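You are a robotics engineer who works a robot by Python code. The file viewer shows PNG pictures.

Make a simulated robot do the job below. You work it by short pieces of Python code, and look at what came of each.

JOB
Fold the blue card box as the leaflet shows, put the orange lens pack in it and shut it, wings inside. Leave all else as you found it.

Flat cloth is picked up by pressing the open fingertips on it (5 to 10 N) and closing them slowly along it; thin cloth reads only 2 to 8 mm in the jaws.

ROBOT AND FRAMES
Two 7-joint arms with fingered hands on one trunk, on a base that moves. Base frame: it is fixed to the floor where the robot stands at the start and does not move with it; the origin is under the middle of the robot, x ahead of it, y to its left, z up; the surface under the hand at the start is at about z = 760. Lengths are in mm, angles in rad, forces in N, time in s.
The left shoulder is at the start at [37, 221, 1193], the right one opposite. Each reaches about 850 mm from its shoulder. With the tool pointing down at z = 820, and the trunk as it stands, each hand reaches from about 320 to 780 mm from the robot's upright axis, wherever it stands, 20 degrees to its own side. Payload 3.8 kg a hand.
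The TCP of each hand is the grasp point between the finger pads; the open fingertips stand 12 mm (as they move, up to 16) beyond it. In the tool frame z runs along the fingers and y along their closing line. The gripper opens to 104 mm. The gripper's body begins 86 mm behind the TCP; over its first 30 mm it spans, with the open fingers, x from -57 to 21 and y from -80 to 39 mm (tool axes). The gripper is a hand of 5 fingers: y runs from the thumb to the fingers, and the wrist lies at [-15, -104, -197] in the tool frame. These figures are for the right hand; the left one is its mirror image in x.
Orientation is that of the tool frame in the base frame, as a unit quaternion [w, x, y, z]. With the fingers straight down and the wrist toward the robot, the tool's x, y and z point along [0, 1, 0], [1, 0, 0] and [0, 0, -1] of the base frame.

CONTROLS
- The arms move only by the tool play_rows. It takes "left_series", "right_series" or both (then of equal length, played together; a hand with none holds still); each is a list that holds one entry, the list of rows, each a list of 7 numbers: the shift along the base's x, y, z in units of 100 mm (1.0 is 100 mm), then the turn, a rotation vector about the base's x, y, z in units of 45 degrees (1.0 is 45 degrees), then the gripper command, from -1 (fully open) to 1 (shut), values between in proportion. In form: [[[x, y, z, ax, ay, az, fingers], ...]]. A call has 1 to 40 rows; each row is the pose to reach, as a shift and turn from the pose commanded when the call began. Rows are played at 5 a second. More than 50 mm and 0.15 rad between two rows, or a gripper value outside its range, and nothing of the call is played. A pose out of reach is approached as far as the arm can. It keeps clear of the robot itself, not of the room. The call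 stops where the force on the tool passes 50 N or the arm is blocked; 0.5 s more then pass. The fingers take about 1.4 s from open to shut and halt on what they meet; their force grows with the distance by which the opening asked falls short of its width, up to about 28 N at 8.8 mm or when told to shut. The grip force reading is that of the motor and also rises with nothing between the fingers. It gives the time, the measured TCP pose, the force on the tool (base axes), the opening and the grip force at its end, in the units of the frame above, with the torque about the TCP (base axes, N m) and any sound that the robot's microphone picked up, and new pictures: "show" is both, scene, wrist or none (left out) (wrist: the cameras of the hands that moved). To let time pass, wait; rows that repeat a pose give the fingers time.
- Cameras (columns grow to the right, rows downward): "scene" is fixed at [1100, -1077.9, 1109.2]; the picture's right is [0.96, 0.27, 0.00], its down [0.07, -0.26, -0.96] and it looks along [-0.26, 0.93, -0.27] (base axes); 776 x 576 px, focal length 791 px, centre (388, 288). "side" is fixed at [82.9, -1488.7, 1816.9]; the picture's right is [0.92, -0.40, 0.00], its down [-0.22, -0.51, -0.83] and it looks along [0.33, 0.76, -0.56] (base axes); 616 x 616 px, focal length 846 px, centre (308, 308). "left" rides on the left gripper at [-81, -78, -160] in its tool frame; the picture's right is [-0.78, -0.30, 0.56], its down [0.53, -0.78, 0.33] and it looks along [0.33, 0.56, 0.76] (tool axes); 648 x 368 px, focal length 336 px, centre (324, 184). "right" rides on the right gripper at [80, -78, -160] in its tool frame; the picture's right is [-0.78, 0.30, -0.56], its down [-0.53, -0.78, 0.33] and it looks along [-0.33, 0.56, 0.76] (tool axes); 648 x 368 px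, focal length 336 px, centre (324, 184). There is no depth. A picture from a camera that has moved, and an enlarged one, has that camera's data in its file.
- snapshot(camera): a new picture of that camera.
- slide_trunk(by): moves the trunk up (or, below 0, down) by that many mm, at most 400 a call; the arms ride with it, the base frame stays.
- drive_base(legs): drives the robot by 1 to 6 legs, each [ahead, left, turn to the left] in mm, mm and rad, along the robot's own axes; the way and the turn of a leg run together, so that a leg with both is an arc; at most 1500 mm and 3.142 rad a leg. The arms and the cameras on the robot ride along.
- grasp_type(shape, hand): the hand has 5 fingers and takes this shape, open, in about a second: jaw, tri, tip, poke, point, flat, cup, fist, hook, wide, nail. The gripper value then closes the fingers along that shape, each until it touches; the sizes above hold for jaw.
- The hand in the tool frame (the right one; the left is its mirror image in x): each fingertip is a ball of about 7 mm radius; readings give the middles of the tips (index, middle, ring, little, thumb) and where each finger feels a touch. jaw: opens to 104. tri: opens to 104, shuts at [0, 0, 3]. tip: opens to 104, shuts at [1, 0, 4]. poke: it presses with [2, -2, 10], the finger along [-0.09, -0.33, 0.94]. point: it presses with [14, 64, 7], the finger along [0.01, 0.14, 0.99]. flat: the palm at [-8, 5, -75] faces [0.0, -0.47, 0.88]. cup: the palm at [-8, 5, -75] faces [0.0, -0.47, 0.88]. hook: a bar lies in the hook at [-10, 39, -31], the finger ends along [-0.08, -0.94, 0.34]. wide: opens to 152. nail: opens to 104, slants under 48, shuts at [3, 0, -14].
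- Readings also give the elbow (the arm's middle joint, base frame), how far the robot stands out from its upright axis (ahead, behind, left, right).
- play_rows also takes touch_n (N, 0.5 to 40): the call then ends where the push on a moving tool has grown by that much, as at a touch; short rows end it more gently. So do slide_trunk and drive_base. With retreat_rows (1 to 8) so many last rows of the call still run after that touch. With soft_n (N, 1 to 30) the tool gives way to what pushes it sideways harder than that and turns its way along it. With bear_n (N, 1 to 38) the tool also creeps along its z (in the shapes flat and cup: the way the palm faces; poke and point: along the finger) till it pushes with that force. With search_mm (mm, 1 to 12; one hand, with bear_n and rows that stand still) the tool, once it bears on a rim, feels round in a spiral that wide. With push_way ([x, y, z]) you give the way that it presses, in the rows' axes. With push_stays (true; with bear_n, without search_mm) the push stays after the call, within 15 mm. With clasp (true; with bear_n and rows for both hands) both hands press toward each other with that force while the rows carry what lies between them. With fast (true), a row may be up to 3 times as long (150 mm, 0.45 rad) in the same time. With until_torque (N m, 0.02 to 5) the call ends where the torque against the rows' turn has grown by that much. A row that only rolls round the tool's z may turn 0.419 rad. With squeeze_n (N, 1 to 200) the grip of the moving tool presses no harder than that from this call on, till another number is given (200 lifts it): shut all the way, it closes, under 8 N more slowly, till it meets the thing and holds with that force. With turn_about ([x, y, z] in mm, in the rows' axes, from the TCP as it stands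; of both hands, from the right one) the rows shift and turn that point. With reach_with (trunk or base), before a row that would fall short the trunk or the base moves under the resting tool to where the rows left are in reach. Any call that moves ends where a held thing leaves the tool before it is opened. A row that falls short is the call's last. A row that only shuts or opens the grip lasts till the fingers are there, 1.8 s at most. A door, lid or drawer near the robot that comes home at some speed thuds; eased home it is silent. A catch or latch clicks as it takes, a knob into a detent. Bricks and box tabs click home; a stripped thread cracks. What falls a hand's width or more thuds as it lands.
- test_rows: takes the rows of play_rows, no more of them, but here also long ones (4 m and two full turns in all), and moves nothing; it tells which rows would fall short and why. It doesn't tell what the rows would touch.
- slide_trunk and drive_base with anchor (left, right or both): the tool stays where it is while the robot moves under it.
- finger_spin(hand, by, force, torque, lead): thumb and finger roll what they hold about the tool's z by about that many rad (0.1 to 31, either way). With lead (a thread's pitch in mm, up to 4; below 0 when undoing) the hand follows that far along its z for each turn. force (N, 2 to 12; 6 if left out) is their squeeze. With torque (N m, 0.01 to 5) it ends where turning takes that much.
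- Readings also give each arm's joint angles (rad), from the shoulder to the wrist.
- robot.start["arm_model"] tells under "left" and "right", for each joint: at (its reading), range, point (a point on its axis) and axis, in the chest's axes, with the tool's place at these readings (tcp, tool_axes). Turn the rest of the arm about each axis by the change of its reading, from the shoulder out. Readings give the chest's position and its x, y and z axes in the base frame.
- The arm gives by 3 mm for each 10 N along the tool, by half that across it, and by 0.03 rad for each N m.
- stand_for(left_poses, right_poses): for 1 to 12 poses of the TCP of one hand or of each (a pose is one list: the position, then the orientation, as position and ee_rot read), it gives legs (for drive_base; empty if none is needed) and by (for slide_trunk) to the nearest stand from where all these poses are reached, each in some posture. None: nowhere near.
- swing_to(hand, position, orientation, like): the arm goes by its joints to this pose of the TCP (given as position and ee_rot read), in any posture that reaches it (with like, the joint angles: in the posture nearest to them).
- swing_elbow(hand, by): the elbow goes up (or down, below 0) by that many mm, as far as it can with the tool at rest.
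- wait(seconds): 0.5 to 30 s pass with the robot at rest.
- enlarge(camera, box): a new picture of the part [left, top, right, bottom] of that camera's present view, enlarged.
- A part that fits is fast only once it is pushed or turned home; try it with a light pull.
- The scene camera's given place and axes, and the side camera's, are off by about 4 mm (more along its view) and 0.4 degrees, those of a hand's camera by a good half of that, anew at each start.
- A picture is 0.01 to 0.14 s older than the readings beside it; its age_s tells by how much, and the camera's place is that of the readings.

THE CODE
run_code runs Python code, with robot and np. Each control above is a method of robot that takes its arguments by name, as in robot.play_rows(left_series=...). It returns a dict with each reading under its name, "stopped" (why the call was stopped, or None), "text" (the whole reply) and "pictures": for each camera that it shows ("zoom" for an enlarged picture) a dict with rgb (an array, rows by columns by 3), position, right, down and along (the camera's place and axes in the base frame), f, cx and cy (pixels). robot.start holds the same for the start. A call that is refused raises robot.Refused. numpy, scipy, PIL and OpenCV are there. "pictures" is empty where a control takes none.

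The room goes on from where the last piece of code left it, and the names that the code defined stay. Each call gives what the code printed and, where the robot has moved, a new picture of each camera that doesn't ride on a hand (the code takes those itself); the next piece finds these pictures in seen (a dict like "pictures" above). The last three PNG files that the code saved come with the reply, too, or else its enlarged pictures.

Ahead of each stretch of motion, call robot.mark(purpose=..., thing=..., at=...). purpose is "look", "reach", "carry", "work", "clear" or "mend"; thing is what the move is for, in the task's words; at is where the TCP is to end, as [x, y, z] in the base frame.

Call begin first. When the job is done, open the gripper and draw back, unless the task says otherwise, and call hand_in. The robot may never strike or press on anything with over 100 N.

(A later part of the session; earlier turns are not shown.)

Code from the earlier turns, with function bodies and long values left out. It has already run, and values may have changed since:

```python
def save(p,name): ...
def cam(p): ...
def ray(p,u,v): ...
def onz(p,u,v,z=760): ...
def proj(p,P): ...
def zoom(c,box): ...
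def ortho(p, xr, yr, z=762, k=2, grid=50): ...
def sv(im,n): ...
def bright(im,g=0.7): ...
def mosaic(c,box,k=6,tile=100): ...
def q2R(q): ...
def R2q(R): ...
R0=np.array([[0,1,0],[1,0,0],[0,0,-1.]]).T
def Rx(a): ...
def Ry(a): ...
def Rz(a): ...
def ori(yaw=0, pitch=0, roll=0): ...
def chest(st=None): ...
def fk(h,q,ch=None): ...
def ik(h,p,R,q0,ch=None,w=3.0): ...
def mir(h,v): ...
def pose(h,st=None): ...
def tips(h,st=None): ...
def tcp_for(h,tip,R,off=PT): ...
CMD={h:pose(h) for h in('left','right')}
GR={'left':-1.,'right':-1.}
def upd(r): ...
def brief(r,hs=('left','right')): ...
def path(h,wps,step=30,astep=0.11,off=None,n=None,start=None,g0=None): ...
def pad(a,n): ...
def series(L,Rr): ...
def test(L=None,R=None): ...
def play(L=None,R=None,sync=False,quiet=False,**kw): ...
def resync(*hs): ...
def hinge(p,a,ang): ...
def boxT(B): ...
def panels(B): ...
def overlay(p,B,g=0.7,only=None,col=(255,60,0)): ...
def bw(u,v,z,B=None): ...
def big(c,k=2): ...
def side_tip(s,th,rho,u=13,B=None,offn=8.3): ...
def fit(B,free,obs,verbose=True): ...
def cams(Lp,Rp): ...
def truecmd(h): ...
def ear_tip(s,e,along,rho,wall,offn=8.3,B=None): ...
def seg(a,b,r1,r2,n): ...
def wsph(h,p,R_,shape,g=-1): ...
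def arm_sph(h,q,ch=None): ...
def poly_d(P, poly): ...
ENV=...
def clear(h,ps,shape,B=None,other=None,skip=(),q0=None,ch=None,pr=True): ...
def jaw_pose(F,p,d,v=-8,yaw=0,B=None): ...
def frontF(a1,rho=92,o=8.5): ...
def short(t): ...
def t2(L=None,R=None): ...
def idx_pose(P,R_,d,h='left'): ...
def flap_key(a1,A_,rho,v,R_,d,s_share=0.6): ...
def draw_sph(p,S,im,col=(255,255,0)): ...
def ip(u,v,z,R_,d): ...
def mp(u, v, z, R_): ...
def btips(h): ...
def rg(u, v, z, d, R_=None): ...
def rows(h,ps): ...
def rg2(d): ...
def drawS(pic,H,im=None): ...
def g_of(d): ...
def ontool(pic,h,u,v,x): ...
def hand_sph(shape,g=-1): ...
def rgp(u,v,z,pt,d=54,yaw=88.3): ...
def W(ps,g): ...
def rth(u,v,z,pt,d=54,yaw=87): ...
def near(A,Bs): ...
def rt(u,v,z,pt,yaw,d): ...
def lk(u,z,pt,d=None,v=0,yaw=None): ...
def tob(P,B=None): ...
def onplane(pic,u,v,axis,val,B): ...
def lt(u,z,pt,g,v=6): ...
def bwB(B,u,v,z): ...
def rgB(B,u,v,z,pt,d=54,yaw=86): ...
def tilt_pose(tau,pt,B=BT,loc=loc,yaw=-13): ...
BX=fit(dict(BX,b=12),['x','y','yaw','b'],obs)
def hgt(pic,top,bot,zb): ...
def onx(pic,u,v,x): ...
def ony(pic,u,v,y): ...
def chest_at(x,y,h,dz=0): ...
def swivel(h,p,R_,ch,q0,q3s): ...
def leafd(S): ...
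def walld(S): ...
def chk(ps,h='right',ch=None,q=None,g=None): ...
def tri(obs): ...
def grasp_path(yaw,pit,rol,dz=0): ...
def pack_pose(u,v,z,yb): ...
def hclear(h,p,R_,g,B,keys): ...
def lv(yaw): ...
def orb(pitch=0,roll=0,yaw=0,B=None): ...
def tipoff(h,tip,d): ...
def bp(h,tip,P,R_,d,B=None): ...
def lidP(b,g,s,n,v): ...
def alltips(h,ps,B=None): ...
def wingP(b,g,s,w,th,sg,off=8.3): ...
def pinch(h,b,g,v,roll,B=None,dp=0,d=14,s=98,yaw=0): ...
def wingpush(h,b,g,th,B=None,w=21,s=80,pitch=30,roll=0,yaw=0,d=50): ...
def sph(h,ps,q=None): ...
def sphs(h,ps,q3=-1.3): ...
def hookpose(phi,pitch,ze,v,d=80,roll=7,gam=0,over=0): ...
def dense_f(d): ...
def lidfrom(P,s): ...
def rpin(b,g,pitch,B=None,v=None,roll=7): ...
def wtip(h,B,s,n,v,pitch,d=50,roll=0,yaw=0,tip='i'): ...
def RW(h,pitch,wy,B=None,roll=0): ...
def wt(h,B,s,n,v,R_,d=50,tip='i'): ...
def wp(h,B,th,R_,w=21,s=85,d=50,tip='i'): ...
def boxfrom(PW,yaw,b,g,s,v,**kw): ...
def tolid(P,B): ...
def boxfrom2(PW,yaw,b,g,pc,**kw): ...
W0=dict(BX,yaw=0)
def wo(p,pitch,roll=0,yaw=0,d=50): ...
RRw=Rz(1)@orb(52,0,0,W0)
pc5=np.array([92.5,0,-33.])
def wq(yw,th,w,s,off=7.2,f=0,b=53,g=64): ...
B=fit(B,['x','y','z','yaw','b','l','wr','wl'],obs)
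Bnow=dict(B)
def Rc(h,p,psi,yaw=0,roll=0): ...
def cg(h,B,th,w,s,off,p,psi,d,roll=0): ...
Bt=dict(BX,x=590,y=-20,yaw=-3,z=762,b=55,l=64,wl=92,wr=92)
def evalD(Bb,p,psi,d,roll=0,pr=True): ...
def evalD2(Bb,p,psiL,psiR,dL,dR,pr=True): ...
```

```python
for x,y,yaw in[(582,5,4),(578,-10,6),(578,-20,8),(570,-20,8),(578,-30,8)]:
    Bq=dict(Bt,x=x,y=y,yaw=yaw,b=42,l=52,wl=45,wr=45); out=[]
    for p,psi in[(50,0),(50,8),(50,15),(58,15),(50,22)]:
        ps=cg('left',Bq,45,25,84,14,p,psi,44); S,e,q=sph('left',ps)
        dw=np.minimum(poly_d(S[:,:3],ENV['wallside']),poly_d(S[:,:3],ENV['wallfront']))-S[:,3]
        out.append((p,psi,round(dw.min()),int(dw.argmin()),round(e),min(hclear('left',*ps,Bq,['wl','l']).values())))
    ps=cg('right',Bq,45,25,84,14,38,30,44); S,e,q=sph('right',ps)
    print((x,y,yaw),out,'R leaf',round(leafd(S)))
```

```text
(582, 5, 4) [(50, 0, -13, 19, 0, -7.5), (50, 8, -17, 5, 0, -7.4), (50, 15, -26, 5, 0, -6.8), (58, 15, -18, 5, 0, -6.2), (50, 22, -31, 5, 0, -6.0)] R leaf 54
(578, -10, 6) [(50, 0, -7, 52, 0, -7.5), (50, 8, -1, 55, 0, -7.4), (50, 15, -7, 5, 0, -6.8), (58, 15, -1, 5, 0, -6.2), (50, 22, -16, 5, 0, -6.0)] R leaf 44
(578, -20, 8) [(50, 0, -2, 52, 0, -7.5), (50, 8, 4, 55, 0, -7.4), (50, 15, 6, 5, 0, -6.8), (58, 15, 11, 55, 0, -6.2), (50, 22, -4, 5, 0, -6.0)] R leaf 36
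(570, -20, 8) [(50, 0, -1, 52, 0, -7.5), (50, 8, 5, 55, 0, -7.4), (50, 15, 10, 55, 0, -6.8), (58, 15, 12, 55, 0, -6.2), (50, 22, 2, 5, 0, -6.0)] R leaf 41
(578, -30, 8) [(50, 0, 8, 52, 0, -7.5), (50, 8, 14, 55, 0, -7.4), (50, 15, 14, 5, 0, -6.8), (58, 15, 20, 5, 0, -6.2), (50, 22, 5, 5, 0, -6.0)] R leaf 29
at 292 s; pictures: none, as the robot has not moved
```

```python
def rail(h,B,th,s,gap,p,psi,d,roll=0):
    sg=1 if h=='left' else -1; t=np.radians(th)
    R_=Rc(h,p,psi,B['yaw'],roll)
    P=lidP(B['b'],B['l'],s,39.5*np.sin(t),sg*(71.5+39.5*np.cos(t)+1.3*np.sin(t)+9.4+gap))
    return (bwB(B,*P)-R_@mir(h,np.array([0,-d/2-10,-15.])),R_,g_of(d))
def dist(A,C): return (np.linalg.norm(A[:,None,:3]-C[None,:,:3],axis=2)-A[:,None,3]-C[None,:,3]).min()
def wdi(S):
    dw=np.minimum(poly_d(S[:,:3],ENV['wallside']),poly_d(S[:,:3],ENV['wallfront']))-S[:,3]; return round(dw.min()),int(dw.argmin())
for x,y,yaw in[(572,-20,0),(572,-20,4),(572,-30,0),(572,-30,4),(572,-40,2)]:
    Bq=dict(Bt,x=x,y=y,yaw=yaw,b=42,l=52,wl=48,wr=48); out=[]
    pr0=rail('right',Bq,48,84,4,50,22,52); SR,e,q=sph('right',pr0)
    for p,psi,ro in[(54,10,0),(54,15,-6),(54,20,-10),(54,20,-14)]:
        ps=rail('left',Bq,48,84,4,p,psi,52,ro); S,e,q=sph('left',ps)
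        out.append(((psi,ro),wdi(S),round(e),min(hclear('left',*ps,Bq,['wl','l']).values()),round(dist(S,SR))))
    print((x,y,yaw),out,'R leaf',round(leafd(SR)))
```

```text
(572, -20, 0) [((10, 0), (-10, 5), 0, 4.1, 43), ((15, -6), (2, 5), 0, 3.8, 34), ((20, -10), (10, 5), 0, 3.6, 32), ((20, -14), (23, 5), 0, 3.3, 23)] R leaf 31
(572, -20, 4) [((10, 0), (1, 5), 0, 4.1, 43), ((15, -6), (12, 5), 0, 3.8, 34), ((20, -10), (18, 55), 0, 3.6, 32), ((20, -14), (18, 55), 0, 3.3, 23)] R leaf 33
(572, -30, 0) [((10, 0), (-2, 5), 0, 4.1, 43), ((15, -6), (12, 5), 0, 3.8, 34), ((20, -10), (20, 5), 0, 3.6, 32), ((20, -14), (25, 73), 0, 3.3, 23)] R leaf 23
(572, -30, 4) [((10, 0), (8, 5), 0, 4.1, 43), ((15, -6), (20, 5), 0, 3.8, 34), ((20, -10), (27, 5), 0, 3.6, 32), ((20, -14), (28, 55), 0, 3.3, 23)] R leaf 25
(572, -40, 2) [((10, 0), (12, 5), 0, 4.1, 43), ((15, -6), (25, 5), 0, 3.8, 34), ((20, -10), (28, 73), 0, 3.6, 32), ((20, -14), (31, 73), 0, 3.3, 23)] R leaf 15
at 292 s; pictures: none, as the robot has not moved
```

```python
Bn=dict(Bnow,z=762,b=48,l=68.5,x=585,y=11)
PWb=bwB(Bn,*lidP(48,68.5,92.5,0,-33)); print(PWb, pose('left')[0])
def wq2(yw,th,w,s,off,sh=(0,0,0),R_=None):
    Bq=boxfrom2(PWb+np.array(sh),yw,48,68.5,pc5,wr=th,z=762,wl=48); return bp('right','i',wingP(48,68.5,s,w,th,-1,off),RRw if R_ is None else R_,50,Bq),Bq
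seq=[(-2,93,29.5,89,2.5),(0,78,28,88,4.5),(2,62,27,87.5,7),(4,48,26,87,10),(4,44,27,87,17)]
for a in seq:
    ps,Bq=wq2(*a); print(a,ps[0].round(1))
print(CMD['right'][0],pose('right')[0])
Bd=dict(Bn,x=572,y=-26,yaw=3,wl=48,wr=48)
PWd=bwB(Bd,*lidP(48,68.5,92.5,0,-33)); print('pinch target',PWd,PWd-PWb)
Lnow=(CMD['left'][0],CMD['left'][1],1.0); Ld=(CMD['left'][0]+(PWd-PWb),Rz(-2)@CMD['left'][1],1.0)
SLn=sph('left',Lnow)[0]; SLd=sph('left',Ld)[0]
for P,p,psi in[((585,-135,870),52,15),((590,-140,865),55,20),((600,-140,860),55,20),((580,-130,865),55,22)]:
    ps=(np.array(P,float),Rc('right',p,psi),g_of(52)); S,e,q=sph('right',ps)
    print(P,p,psi,'leaf',round(leafd(S)),'left',round(dist(S,SLn)),round(dist(S,SLd)),'e',round(e),hclear('right',*ps,Bd,['sr','wr','f']),'desk',round((poly_d(S[:,:3],ENV['desk'])-S[:,3]).min()))
Bq=dict(Bd,b=42,l=52); print(rail('right',Bq,48,84,4,50,22,52)[0],rail('left',Bq,48,84,4,54,20,52,-10)[0])
```

```text
[695.4 -25.7 881.2] [692.7 -23.5 884.6]
(-2, 93, 29.5, 89, 2.5) [650.6 -70.6 847.6]
(0, 78, 28, 88, 4.5) [655.3 -80.7 848.1]
(2, 62, 27, 87.5, 7) [662.8 -89.9 850.3]
(4, 48, 26, 87, 10) [672.5 -95.8 853.4]
(4, 44, 27, 87, 17) [ 678.4 -101.8  856.1]
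[651.6 -70.5 848.3] [652.2 -72.4 848.4]
pinch target [685.1 -53.1 881.2] [-10.3 -27.4   0. ]
(585, -135, 870) 52 15 leaf 52 left 49 39 e 0 {'sr': 47.4, 'wr': 54.8, 'f': 45.7} desk 81
(590, -140, 865) 55 20 leaf 46 left 58 48 e 0 {'sr': 49.1, 'wr': 50.3, 'f': 47.7} desk 76
(600, -140, 860) 55 20 leaf 37 left 61 53 e 0 {'sr': 46.7, 'wr': 39.5, 'f': 46.0} desk 71
(580, -130, 865) 55 22 leaf 60 left 56 46 e 0 {'sr': 43.0, 'wr': 58.6, 'f': 41.3} desk 77
[ 731.2 -116.6  892.5] [721.2  84.7 894. ]
at 292 s; pictures: none, as the robot has not moved
```

```python
g50=GR['right']
w1=[wq2(*a)[0] for a in [(0,78,28,88,4.5),(2,62,27,87.5,7),(4,48,27,86,11),(4,45,45,80,15)]]
for w_ in w1: print(w_[0].round(1))
park=(np.array([612,-135,868.]),Rc('right',55,20),g_of(52))
psR1=path('right',[(w_[0],RRw,g50) for w_ in w1[:3]],n=6)
psR2=path('right',[(w1[3][0],Rc('right',53,6),g50),(park[0],park[1],g50)],start=psR1[-1][:2],step=22)
print(len(psR2))
Brel=wq2(4,45,27,86,11)[1]
clear('right',psR1,'jaw',Brel,SLn,skip=('wr',)); SRs=clear('right',psR2,'jaw',Brel,SLn)
print([round(leafd(S)) for S in SRs],[hclear('right',*p_,Brel,['wr'])['wr'] for p_ in psR2])
print('park vs dragged left',dist(SRs[-1],SLd),hclear('right',*psR2[-1],Bd,['sr','wr','f']))
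```

```text
[655.3 -80.7 848.1]
[662.8 -89.9 850.3]
[673.  -97.2 852.5]
[ 669.2 -113.7  843.3]
4
right {'b_sr': (10, 0), 'b_er': (23, 0), 'b_f': (20, 0), 'b_s': (16, 0), 'b_i': (16, 0), 'b_l': (15, 2), 'other': (30, 0)} q [0.82, 0.62, -1.51, 1.75, -0.89, -1.12, 1.88] elb [ 301.5 -386.1 1002.9]
right {'leaflet': (14, 2), 'b_l': (32, 0), 'b_wr': (5, 0)} q [0.85, 0.91, -1.63, 2.01, -1.05, -1.01, 1.74] elb [ 262.3 -450.5 1045.3]
[25, 18, 14, 36] [5.5, 10.6, 24.9, 48.9]
park vs dragged left 45.78630388620715 {'sr': 48.3, 'wr': 30.4, 'f': 48.7}
at 292 s; pictures: none, as the robot has not moved
```

```python
park=(np.array([606,-132,868.]),Rc('right',55,18),g50)
psR2=path('right',[((668,-110,850),RRw,g50),((640,-118,857),Rc('right',53,4),g50),(park[0],park[1],g50)],start=psR1[-1][:2],n=6)
SRs=clear('right',psR2,'jaw',Brel,SLn)
lf=[round(leafd(S)) for S in SRs]; wc=[hclear('right',*p_,Brel,['wr'])['wr'] for p_ in psR2]; print(lf,wc,dist(SRs[-1],SLd))
if min(lf)>=18 and min(wc)>3:
    robot.mark(purpose='clear',thing='right wing of the blue card box',at=[606,-132,868])
    r=play(R=psR1+psR2)
    pr_=big('right',2); m=mosaic('side',[200,150,380,350],k=5); pl_=big('left',2)
    sv(bright(pr_['rgb'],0.6),'a.png'); sv(bright(m['rgb'],0.7),'b.png'); sv(bright(pl_['rgb'],0.6),'c.png')
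```

```text
right {'leaflet': (21, 1), 'b_l': (33, 0), 'b_wr': (5, 0)} q [0.83, 0.9, -1.62, 2.02, -1.05, -1.05, 1.75] elb [ 260.4 -448.4 1040.7]
[24, 21, 24, 31, 38, 41] [5.0, 11.5, 24.3, 36.1, 46.0, 52.9] 44.02591319183823
t 294.9 stopped: None
  left tcp [690.6, -26.5, 886.2] F [-0.3, 0.0, 0.8] T [0.01, -0.01, -0.03] w 2.4 gf 19.8 elb [377.0, 310.2, 989.9] idx [697.7 -34.2 886.8] th [685.5 -28.8 881.8]
  right tcp [605.7, -130.8, 868.7] F [-0.4, 1.0, 0.5] T [-0.03, 0.01, 0.0] w 36.0 gf 0.1 elb [255.6, -447.5, 1040.3] idx [ 621.3 -117.4  884.4] th [ 593.5 -139.1  847.2]
  | left_touch: [[-7.3, 2.6, 3.4], [9.4, 0.3, 2.4], [26.3, 0.2, 0.6], [41.3, -0.8, -11.8], [-1.0, -1.6, 2.3]]
  | right joints allow a turn about the tool's z of: [2.094, -1.745]
  | stops so far: 1
at 295 s; pictures: scene, side, a.png, b.png, c.png
```

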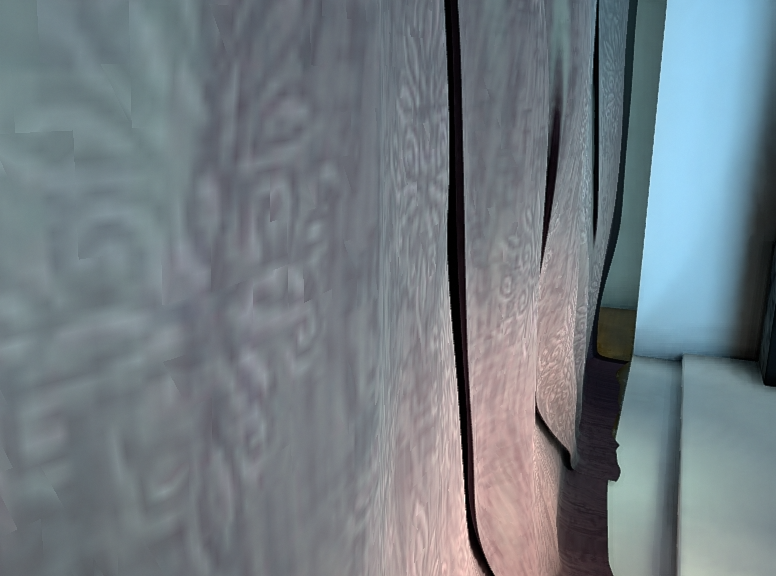

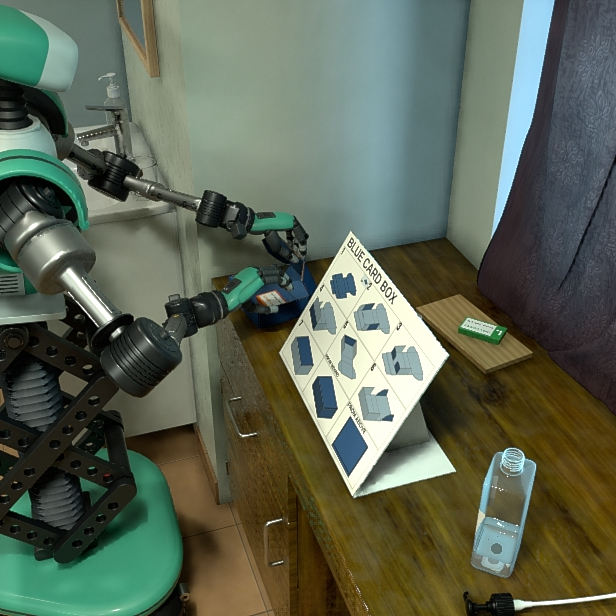

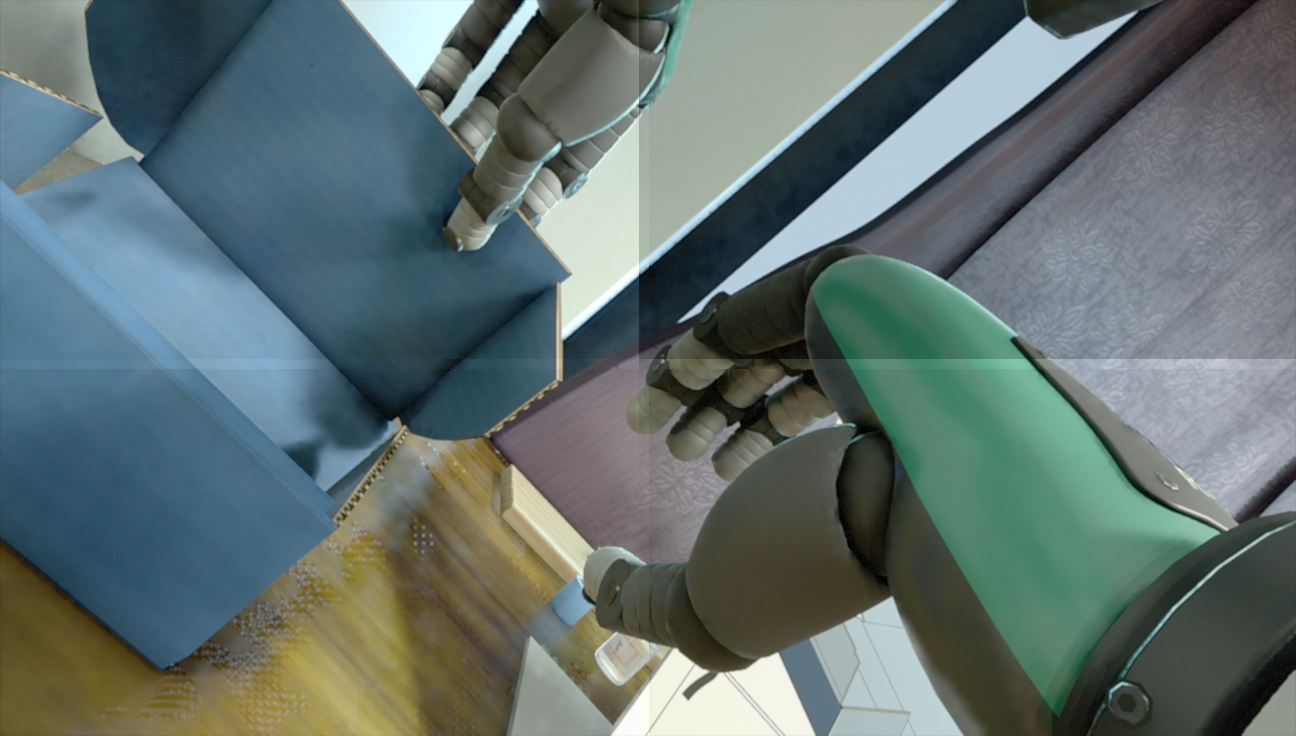

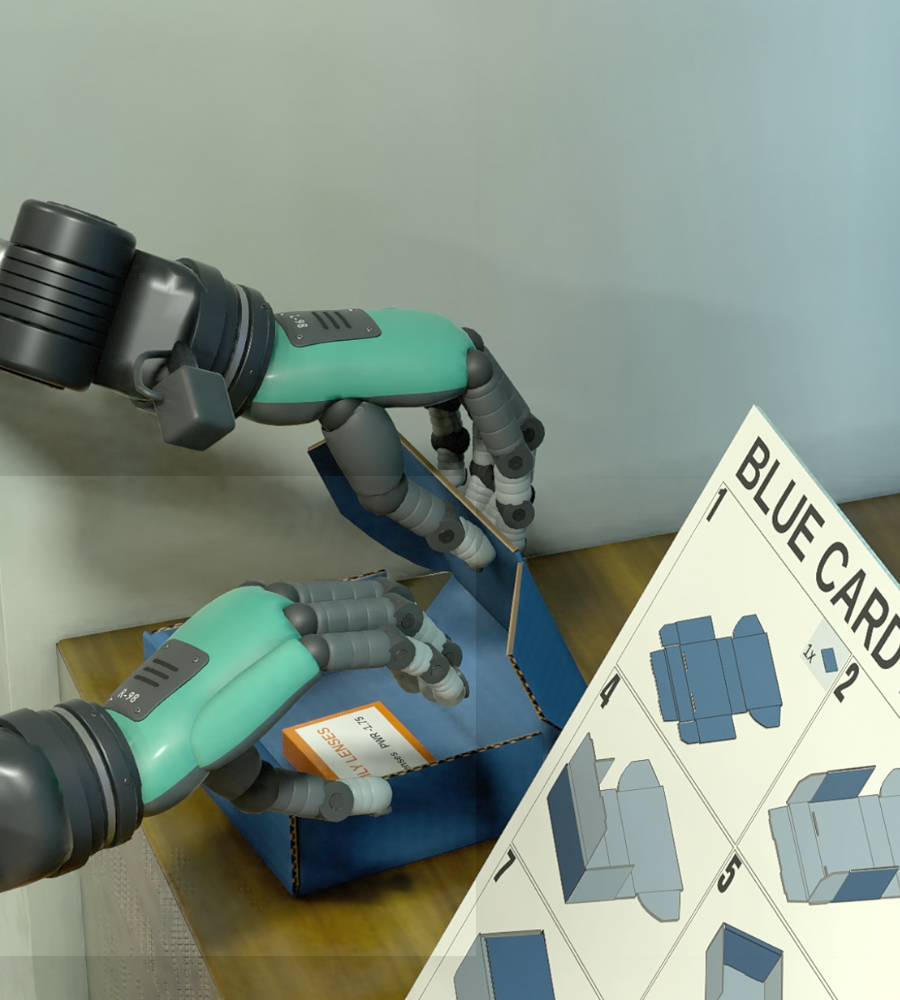

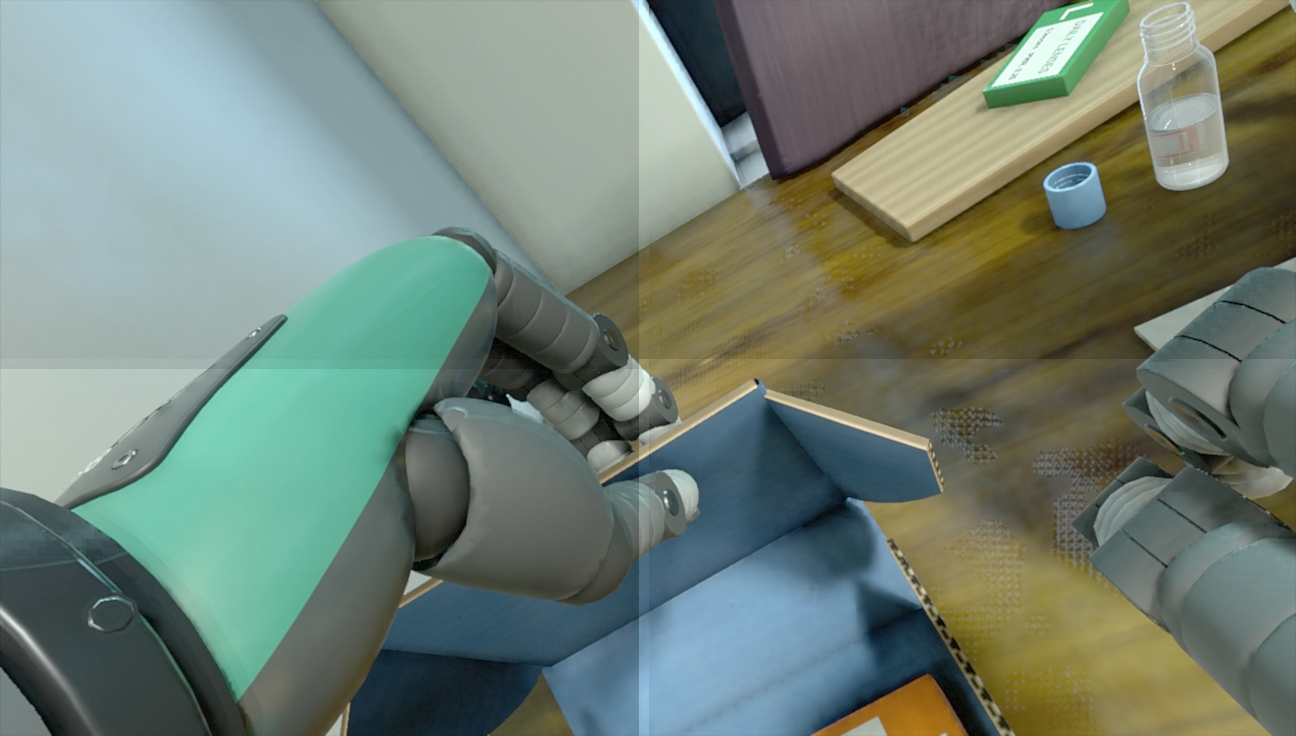

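```python
B=dict(Bn); B.update(x=580,y=-3,yaw=6,wr=48,wl=48)
obs=[(pr_,'wr',5,560,380),(pr_,'wr',4,490,434),(pr_,'wr',6,559,283),(pr_,'l',2,570,273),(pr_,'b',1,132,157),(pr_,'sr',2,405,428),(pr_,'sl',2,102,115),(pr_,'sr',3,338,521),(pr_,'sr',0,166,668),(pr_,'wl',4,86,2),
(m,'sr',3,296,818),(m,'sr',0,298,896),(m,'wr',5,511,655),(m,'wr',4,543,717),(m,'l',2,520,553),(m,'wl',5,309,449),(m,'wl',4,340,511),(m,'l',1,400,435),(m,'sl',2,384,571),
(pl_,'l',2,757,381),(pl_,'wr',5,930,443),(pl_,'wr',4,943,491),(pl_,'sr',2,890,541),(pl_,'b',2,860,501)]
B=fit(B,['x','y','yaw','b','l','wr','wl'],obs)
B2=fit(B,['x','y','z','yaw','b','l','wr','wl'],obs)
ks=['sl','sr','b','l','wl','wr','f']
sv(overlay(pr_,B,only=ks),'a.png'); sv(overlay(m,B,only=ks),'b.png'); sv(overlay(pl_,B,only=ks),'c.png')
print('pinch',tolid(pose('left')[0],B))
```

```text
{'x': 574.5, 'y': -7.1, 'yaw': 4.6, 'b': 45.4, 'l': 66.8, 'wr': 47.2, 'wl': 45.9} res [-0.3, -0.1, -3.0, 1.9, -0.5, 0.3, 0.5, 0.5, -3.2, 1.6, -0.3, 1.8, -2.8, 1.3, -1.5, 3.9, 0.3, 1.6, -2.3, 4.5, 1.8, -6.6, 2.1, -1.8, 2.0, -2.2, 2.5, 0.3, 2.2, -2.5, 2.7, -1.3, 3.9, 0.4, -11.2, -14.7, 1.8, -0.0, 2.1, 0.7, 1.2, 1.6, 2.4, 1.7, 3.0, 2.7, 2.0, -0.9]
{'x': 573.8, 'y': -7.4, 'z': 763.0, 'yaw': 4.6, 'b': 43.9, 'l': 68.4, 'wr': 47.4, 'wl': 45.8} res [-0.3, -0.0, -3.0, 1.9, -0.4, 0.4, 0.6, 0.6, -3.0, 1.6, 0.5, 1.3, -2.4, 0.6, -0.7, 3.6, 1.0, 1.4, -2.2, 4.5, 1.2, -7.1, 1.5, -2.3, 2.0, -2.1, 2.5, 0.3, 2.3, -2.5, 2.7, -1.3, 3.9, 0.4, -11.2, -14.6, 1.0, -0.7, 2.1, 0.6, 1.2, 1.6, 2.4, 1.7, 3.1, 2.6, 1.9, -1.2]
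pinch [ 97.9   3.6 -28.6]
at 295 s; pictures: a.png, b.png, c.png
```

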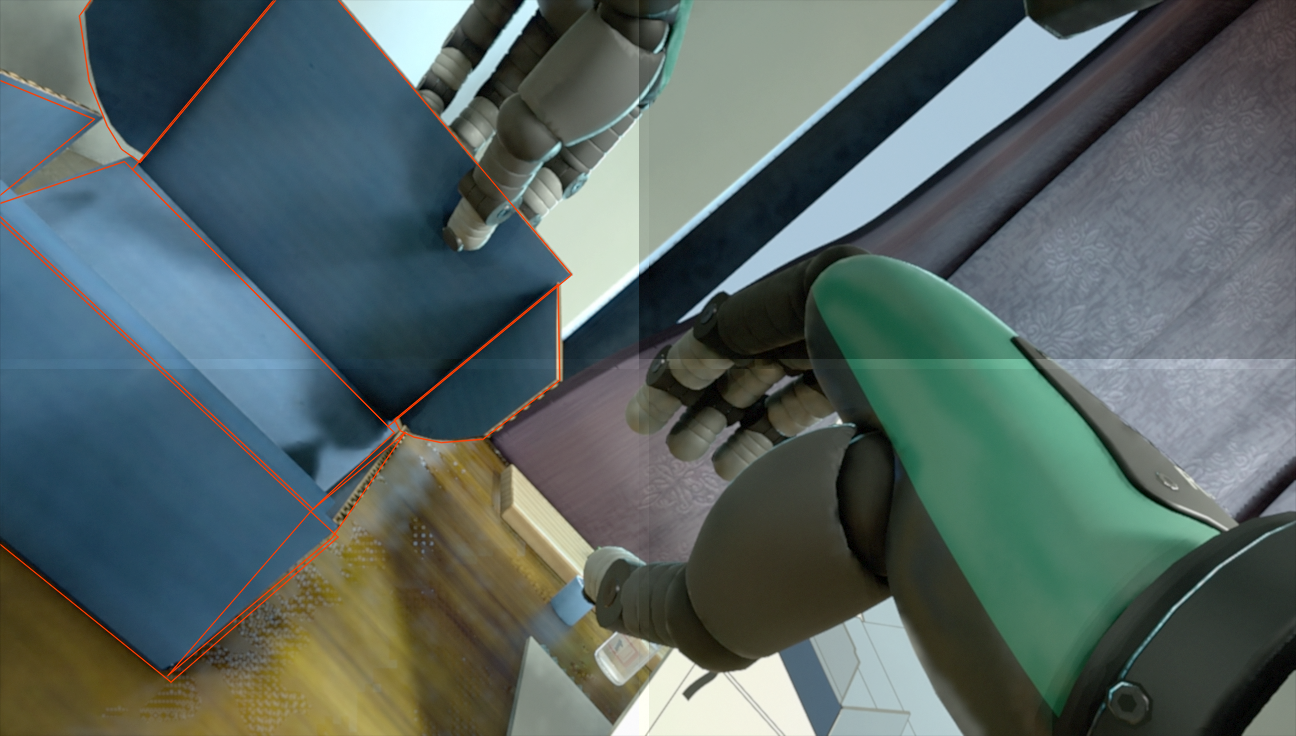

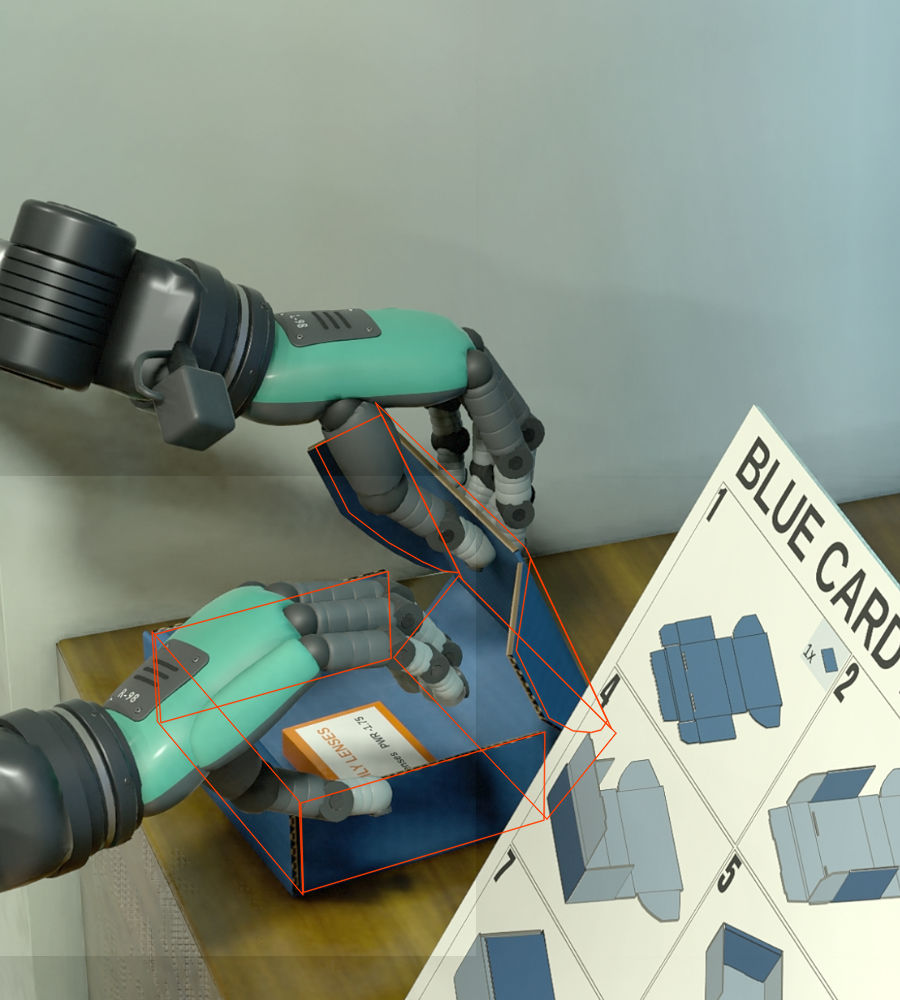

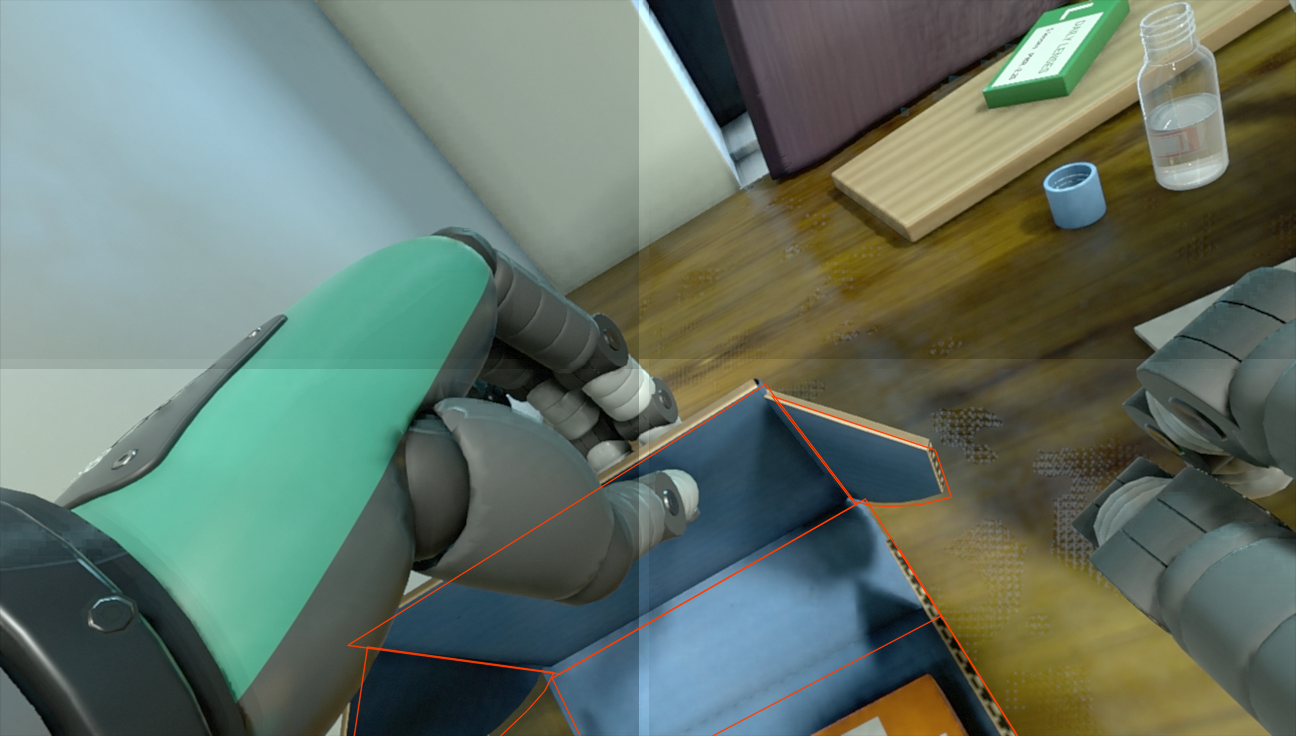

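```python
obs=[o for o in obs if not(o[1]=='l' and o[2]==1) and not (o[1]=='sr' and o[2]==3 and o[0] is m)]
B=fit(B,['x','y','yaw','b','l','wr','wl'],obs); BX.update(B); print(BX)
pin=tolid(pose('left')[0],B); print('pinch',pin)
Bd=dict(B,x=573,y=-26,yaw=3.5)
sh=bwB(Bd,*lidP(B['b'],B['l'],*pin))-bwB(B,*lidP(B['b'],B['l'],*pin)); print('shift',sh)
p0,Rl0=CMD['left']; Rl1=Rz(3.5-B['yaw'])@Rl0
psA=path('left',[(p0+sh,Rl1,1.0)],n=4)
Brest=dict(Bd,b=39,l=52)
g52=g_of(52)
hovL=rail('left',Brest,46,84,6,54,20,52,-10); hovL=(hovL[0]+np.array([-4,0,52]),hovL[1],g52)
print('hover',hovL[0])
a=psA[-1][0]
psB=path('left',[(a+[5,0,1],Rl1,0.65),(a+[14,0,6],Rl1,g52),(a+[24,3,34],Rl1,g52),((722,-10,945),orb(38,-4,-6,W0),g52),hovL],start=psA[-1][:2],g0=1.0,step=25)
print(len(psB))
SRp=sph('right',(CMD['right'][0],CMD['right'][1],GR['right']))[0]
clear('left',psA,'jaw',None,SRp)
SLs=clear('left',psB,'jaw',None,SRp)
for p_,S in zip(psB,SLs): print(p_[0].round(0),round(p_[2],2),hclear('left',*p_,Brest,['l','wl','wr']),[tolid(p_[0]+p_[1]@tipoff('left',t,14+52*(1-p_[2])),Brest).tolist() for t in 'it'],wdi(S))
```

```text
{'x': 575.9, 'y': -6.4, 'yaw': 4.7, 'b': 49.0, 'l': 64.2, 'wr': 45.7, 'wl': 47.1} res [0.8, -0.7, -1.8, 1.0, 0.2, -1.2, 1.3, -1.0, -2.7, -0.5, -0.6, 0.9, -2.7, 1.0, -1.6, 3.0, 0.6, 0.4, -2.8, 2.8, 3.2, -2.5, 0.8, -2.9, 1.9, -0.9, -0.4, -3.4, 0.1, -1.4, 1.9, -0.1, 2.6, -0.7, 1.6, 1.6, 1.5, 1.6, 2.2, 1.2, 1.7, 1.9, 0.8, -1.2]
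{'x': 575.8682971817575, 'y': -6.434236976111345, 'yaw': 4.67102346726639, 'z': 762, 'sl': 89, 'sr': 89, 'el': 90, 'er': 90, 'f': 90, 's': 75, 'i': 105, 'b': 48.974129347202854, 'l': 64.16674542355848, 'wl': 47.1241798671945, 'wr': 45.74820635077031}
pinch [ 95.7   2.  -29.3]
shift [ -3.3 -21.9   0. ]
hover [724.   89.4 945.8]
11
left {} q [0.79, 0.44, -1.11, 1.82, -0.15, -1.24, 1.31] elb [384.2 296.3 988.3]
left {'wallside': (18, 10), 'wallfront': (18, 10)} q [0.8, 0.78, -1.22, 1.97, -0.65, -1.18, 1.24] elb [ 361.  385. 1026.]
[693. -47. 885.] 0.72 {'l': 1.9, 'wl': 50.4, 'wr': 31.4} [[95.9, 24.2, -35.4], [85.5, 50.1, -27.1]] (41, 71)
[699. -47. 888.] 0.45 {'l': -6.4, 'wl': 49.3, 'wr': 27.8} [[100.7, 11.9, -36.3], [84.7, 50.9, -26.9]] (37, 71)
[706. -46. 896.] 0.27 {'l': -8.5, 'wl': 50.7, 'wr': 26.5} [[111.0, 0.1, -36.8], [91.3, 47.6, -26.7]] (32, 71)
[713. -43. 920.] 0.27 {'l': 13.4, 'wl': 58.9, 'wr': 38.9} [[134.4, -7.9, -34.3], [114.6, 39.5, -24.2]] (24, 71)
[718. -35. 933.] 0.27 {'l': 26.9, 'wl': 65.3, 'wr': 55.2} [[149.8, -12.0, -26.7], [125.8, 33.1, -15.2]] (27, 71)
[721. -20. 943.] 0.27 {'l': 25.6, 'wl': 69.2, 'wr': 72.4} [[161.2, -15.0, -13.3], [133.5, 27.5, -0.4]] (27, 72)
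[722.  -4. 945.] 0.27 {'l': 23.2, 'wl': 57.7, 'wr': 86.8} [[165.1, -16.3, 1.9], [134.4, 23.5, 16.4]] (26, 72)
[723.  14. 945.] 0.27 {'l': 20.7, 'wl': 40.9, 'wr': 101.9} [[165.8, -17.5, 19.7], [133.8, 20.6, 36.2]] (28, 72)
[724.  36. 946.] 0.27 {'l': 18.4, 'wl': 26.2, 'wr': 120.3} [[166.4, -18.7, 40.9], [133.4, 17.6, 59.4]] (29, 73)
[724.  61. 946.] 0.27 {'l': 19.8, 'wl': 24.0, 'wr': 142.3} [[166.7, -19.8, 65.2], [133.0, 14.6, 85.8]] (25, 73)
[724.  89. 946.] 0.27 {'l': 40.3, 'wl': 36.9, 'wr': 166.8} [[166.9, -21.0, 92.4], [132.9, 11.6, 115.2]] (18, 5)
at 295 s; pictures: none, as the robot has not moved
```

```python
robot.mark(purpose='carry',thing='blue card box',at=[round(float(v)) for v in psA[-1][0]])
r=play(L=psA,quiet=True); print(r['stopped'],r['left_position'],r['left_force'])
if not r['stopped']:
    robot.mark(purpose='reach',thing='left wing of the blue card box',at=[round(float(v)) for v in hovL[0]])
    r=play(L=psB)
pr_=big('right',2); m=mosaic('side',[200,150,380,350],k=5); pl_=big('left',2)
sv(overlay(pr_,Brest,only=ks),'a.png'); sv(overlay(m,Brest,only=ks),'b.png'); sv(overlay(pl_,Brest,only=ks),'c.png')
```

```text
None [687.7, -48.8, 885.3] [-0.8, 1.3, 0.6]
t 298.9 stopped: None
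  left tcp [723.5, 88.5, 944.8] F [-0.1, -0.7, -0.3] T [0.0, -0.01, 0.01] w 38.9 gf 0.0 elb [361.8, 383.8, 1026.7] idx [743.1  75.1 959. ] th [709.4  97.5 923.2]
  right tcp [604.6, -130.2, 867.6] F [-0.6, -0.6, 0.6] T [0.0, 0.03, 0.02] w 36.0 gf 0.2 elb [255.6, -447.5, 1040.3] idx [ 620.2 -116.9  883.4] th [ 592.4 -138.4  846. ]
  | left joints allow a turn about the tool's z of: [4.887, -2.793]
  | stops so far: 1
at 299 s; pictures: scene, side, a.png, b.png, c.png
```

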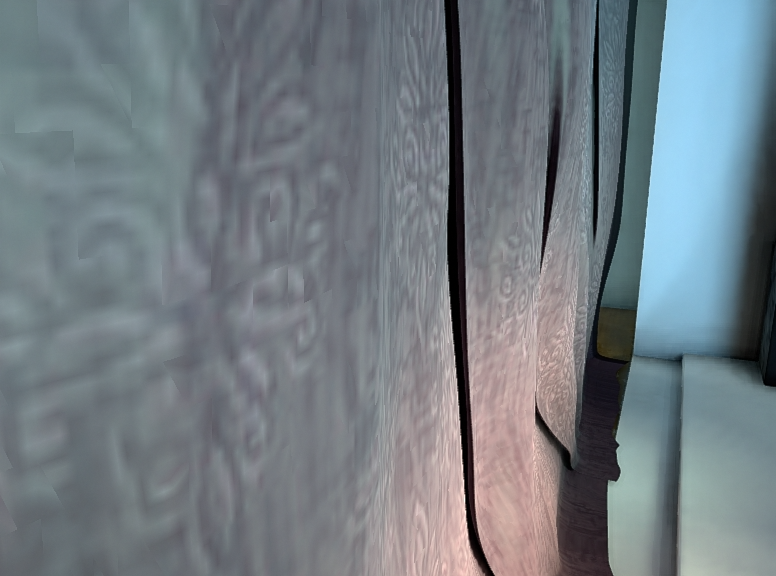

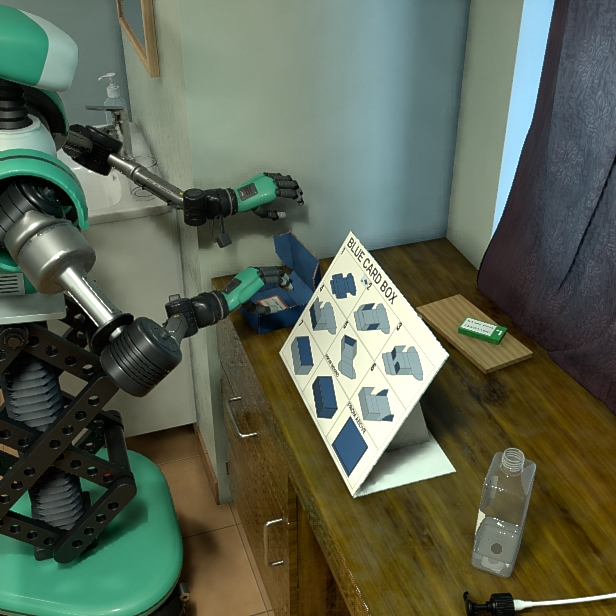

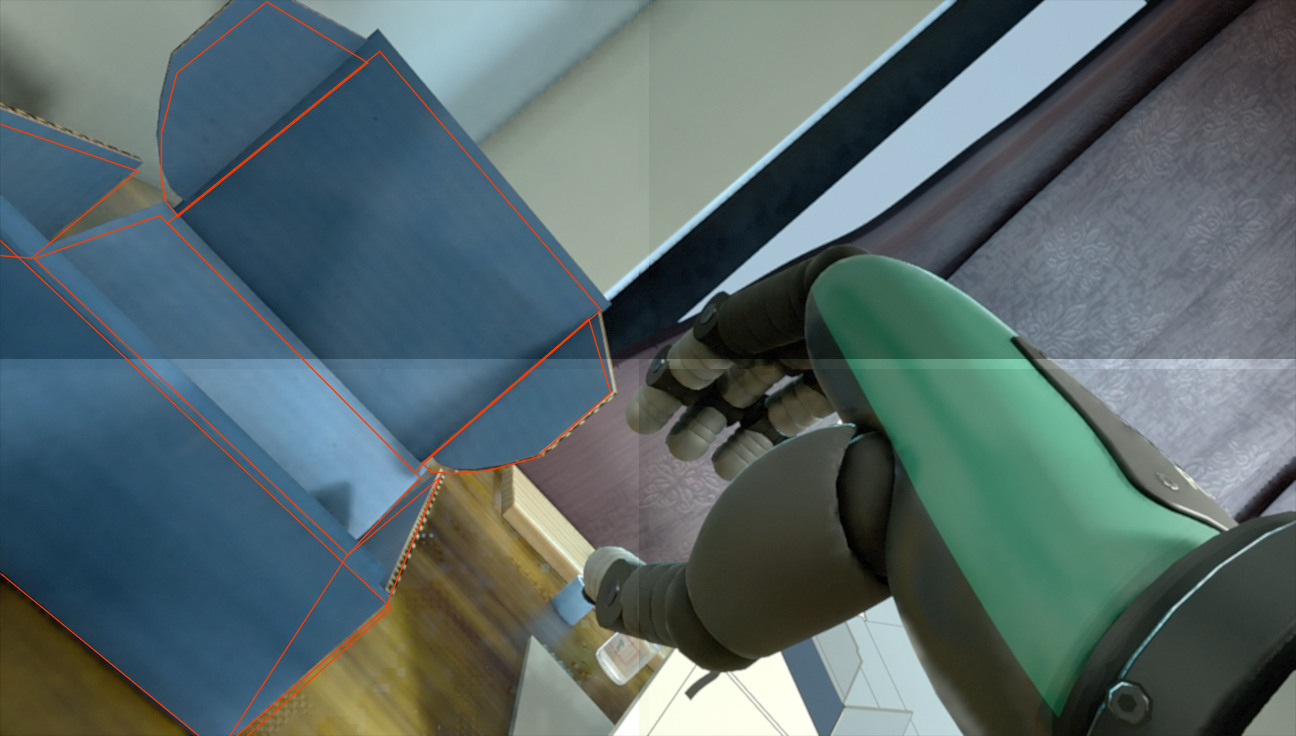

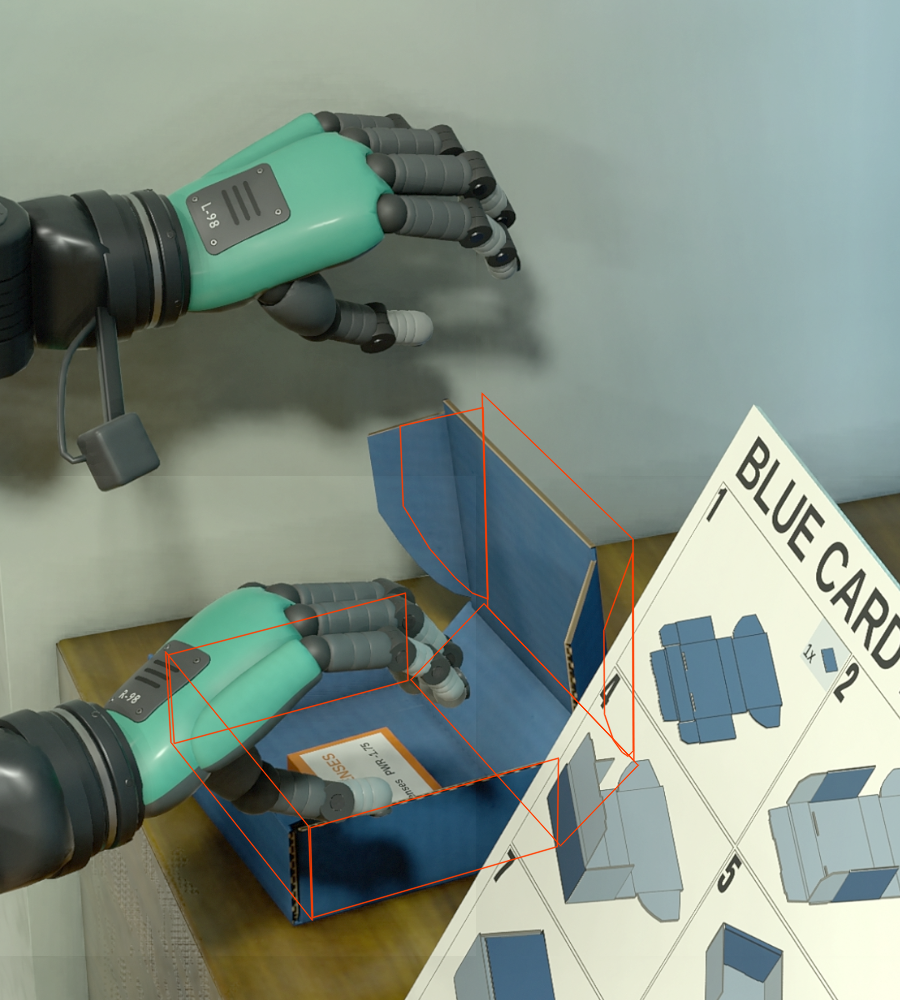

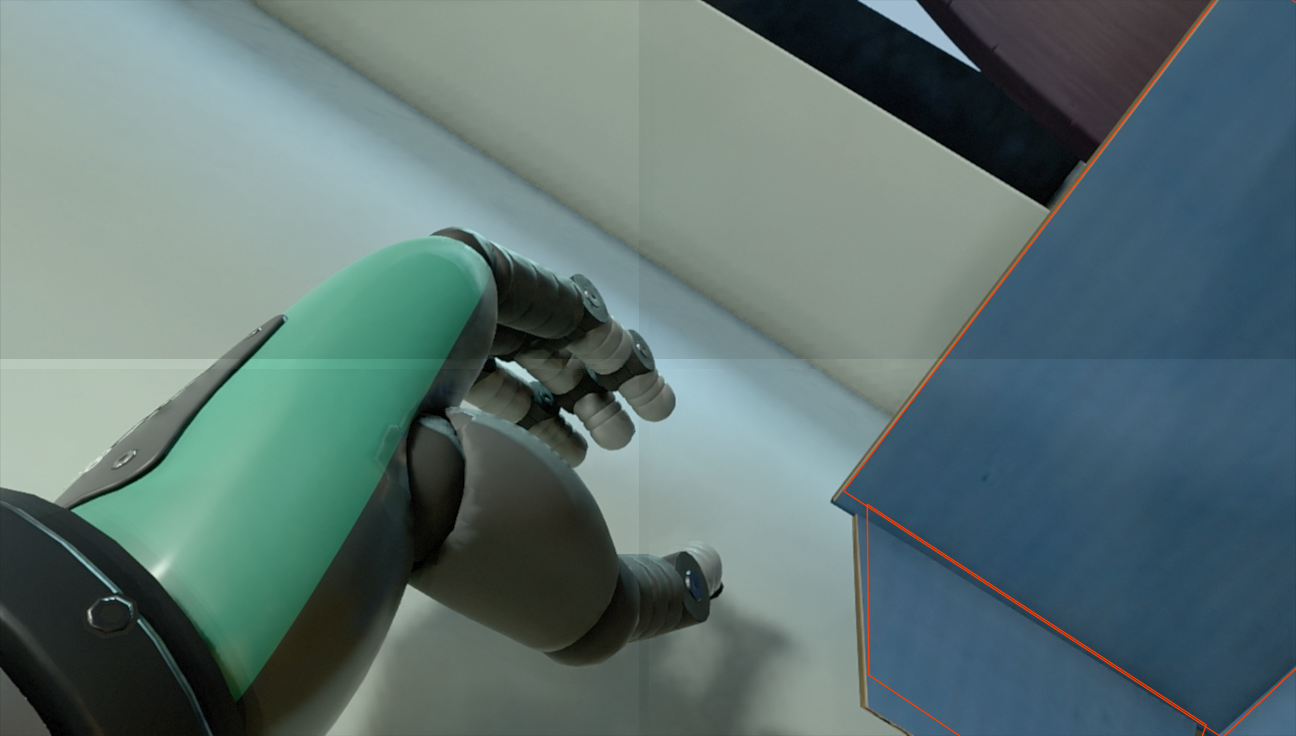

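```python
obs=[(pr_,'wr',5,613,394),(pr_,'wr',4,543,454),(pr_,'wr',6,600,312),(pr_,'l',2,610,304),(pr_,'l',1,378,29),(pr_,'b',1,165,201),(pr_,'b',2,430,459),(pr_,'sr',2,441,475),(pr_,'sl',2,141,160),(pr_,'sr',3,389,589),(pr_,'wl',4,172,53),(pr_,'wl',6,365,40),
(m,'sr',3,296,828),(m,'sr',0,297,920),(m,'wr',5,568,644),(m,'l',2,595,547),(m,'wl',5,369,436),(m,'wl',4,378,509),(m,'l',1,445,401),(m,'b',1,472,603),
(pl_,'l',1,833,501),(pl_,'wl',6,855,515),(pl_,'wl',5,864,707)]
B=fit(Brest,['x','y','yaw','b','l','wr','wl'],obs)
Bh=fit(B,['x','y','yaw','b','l','wr','wl'],[o for o in obs if o[0] is not m])
Bs=fit(B,['x','y','z','yaw','b','l','wr','wl'],obs)
sv(overlay(pr_,B,only=ks),'a.png'); sv(overlay(m,B,only=ks),'b.png'); sv(overlay(pl_,B,only=ks),'c.png')
```

```text
{'x': 570.8, 'y': -23.7, 'yaw': 2.7, 'b': 47.1, 'l': 49.7, 'wr': 45.4, 'wl': 49.7} res [1.9, 0.0, -1.3, 2.5, -0.2, 0.3, 1.1, -0.4, 0.2, -0.5, -1.2, 1.5, -1.8, 6.6, -1.6, 1.2, -2.4, 3.0, -3.3, 4.1, -2.2, 2.6, 0.5, 0.2, 2.0, -0.7, 2.7, -1.7, -0.6, -3.5, -1.3, -2.9, -0.0, -2.2, 1.3, -0.2, 0.7, -3.8, 0.1, -3.0, -0.2, 1.2, 0.6, 1.1, 1.7, 1.4]
{'x': 578.9, 'y': -25.8, 'yaw': 4.2, 'b': 48.5, 'l': 49.5, 'wr': 42.5, 'wl': 44.3} res [1.4, -0.6, -1.0, 0.6, -1.3, -1.1, -0.2, -1.6, 0.3, -0.6, 0.8, 0.6, -1.1, 2.9, -1.0, -1.8, 0.3, 3.7, 0.3, 1.7, -1.4, 1.7, 0.7, 0.0, -1.5, 0.8, -0.7, 0.5, -0.9, 0.0]
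{'x': 568.3, 'y': -25.3, 'z': 765.3, 'yaw': 3.2, 'b': 41.9, 'l': 55.1, 'wr': 46.6, 'wl': 48.7} res [1.8, 0.0, -1.5, 2.3, 0.0, 0.4, 1.2, -0.2, 0.3, -0.5, -1.0, 1.6, -1.5, 6.4, 1.0, -0.2, -1.2, 0.6, -0.1, 3.7, -2.2, 2.5, 0.6, 0.2, 0.6, -2.1, 1.4, -3.1, -0.4, -3.5, -0.7, -3.0, -0.2, -2.2, 1.3, -0.2, 0.3, -3.6, 0.0, -3.0, -0.1, 1.2, 0.8, 1.0, 1.7, 1.6]
at 299 s; pictures: a.png, b.png, c.png
```

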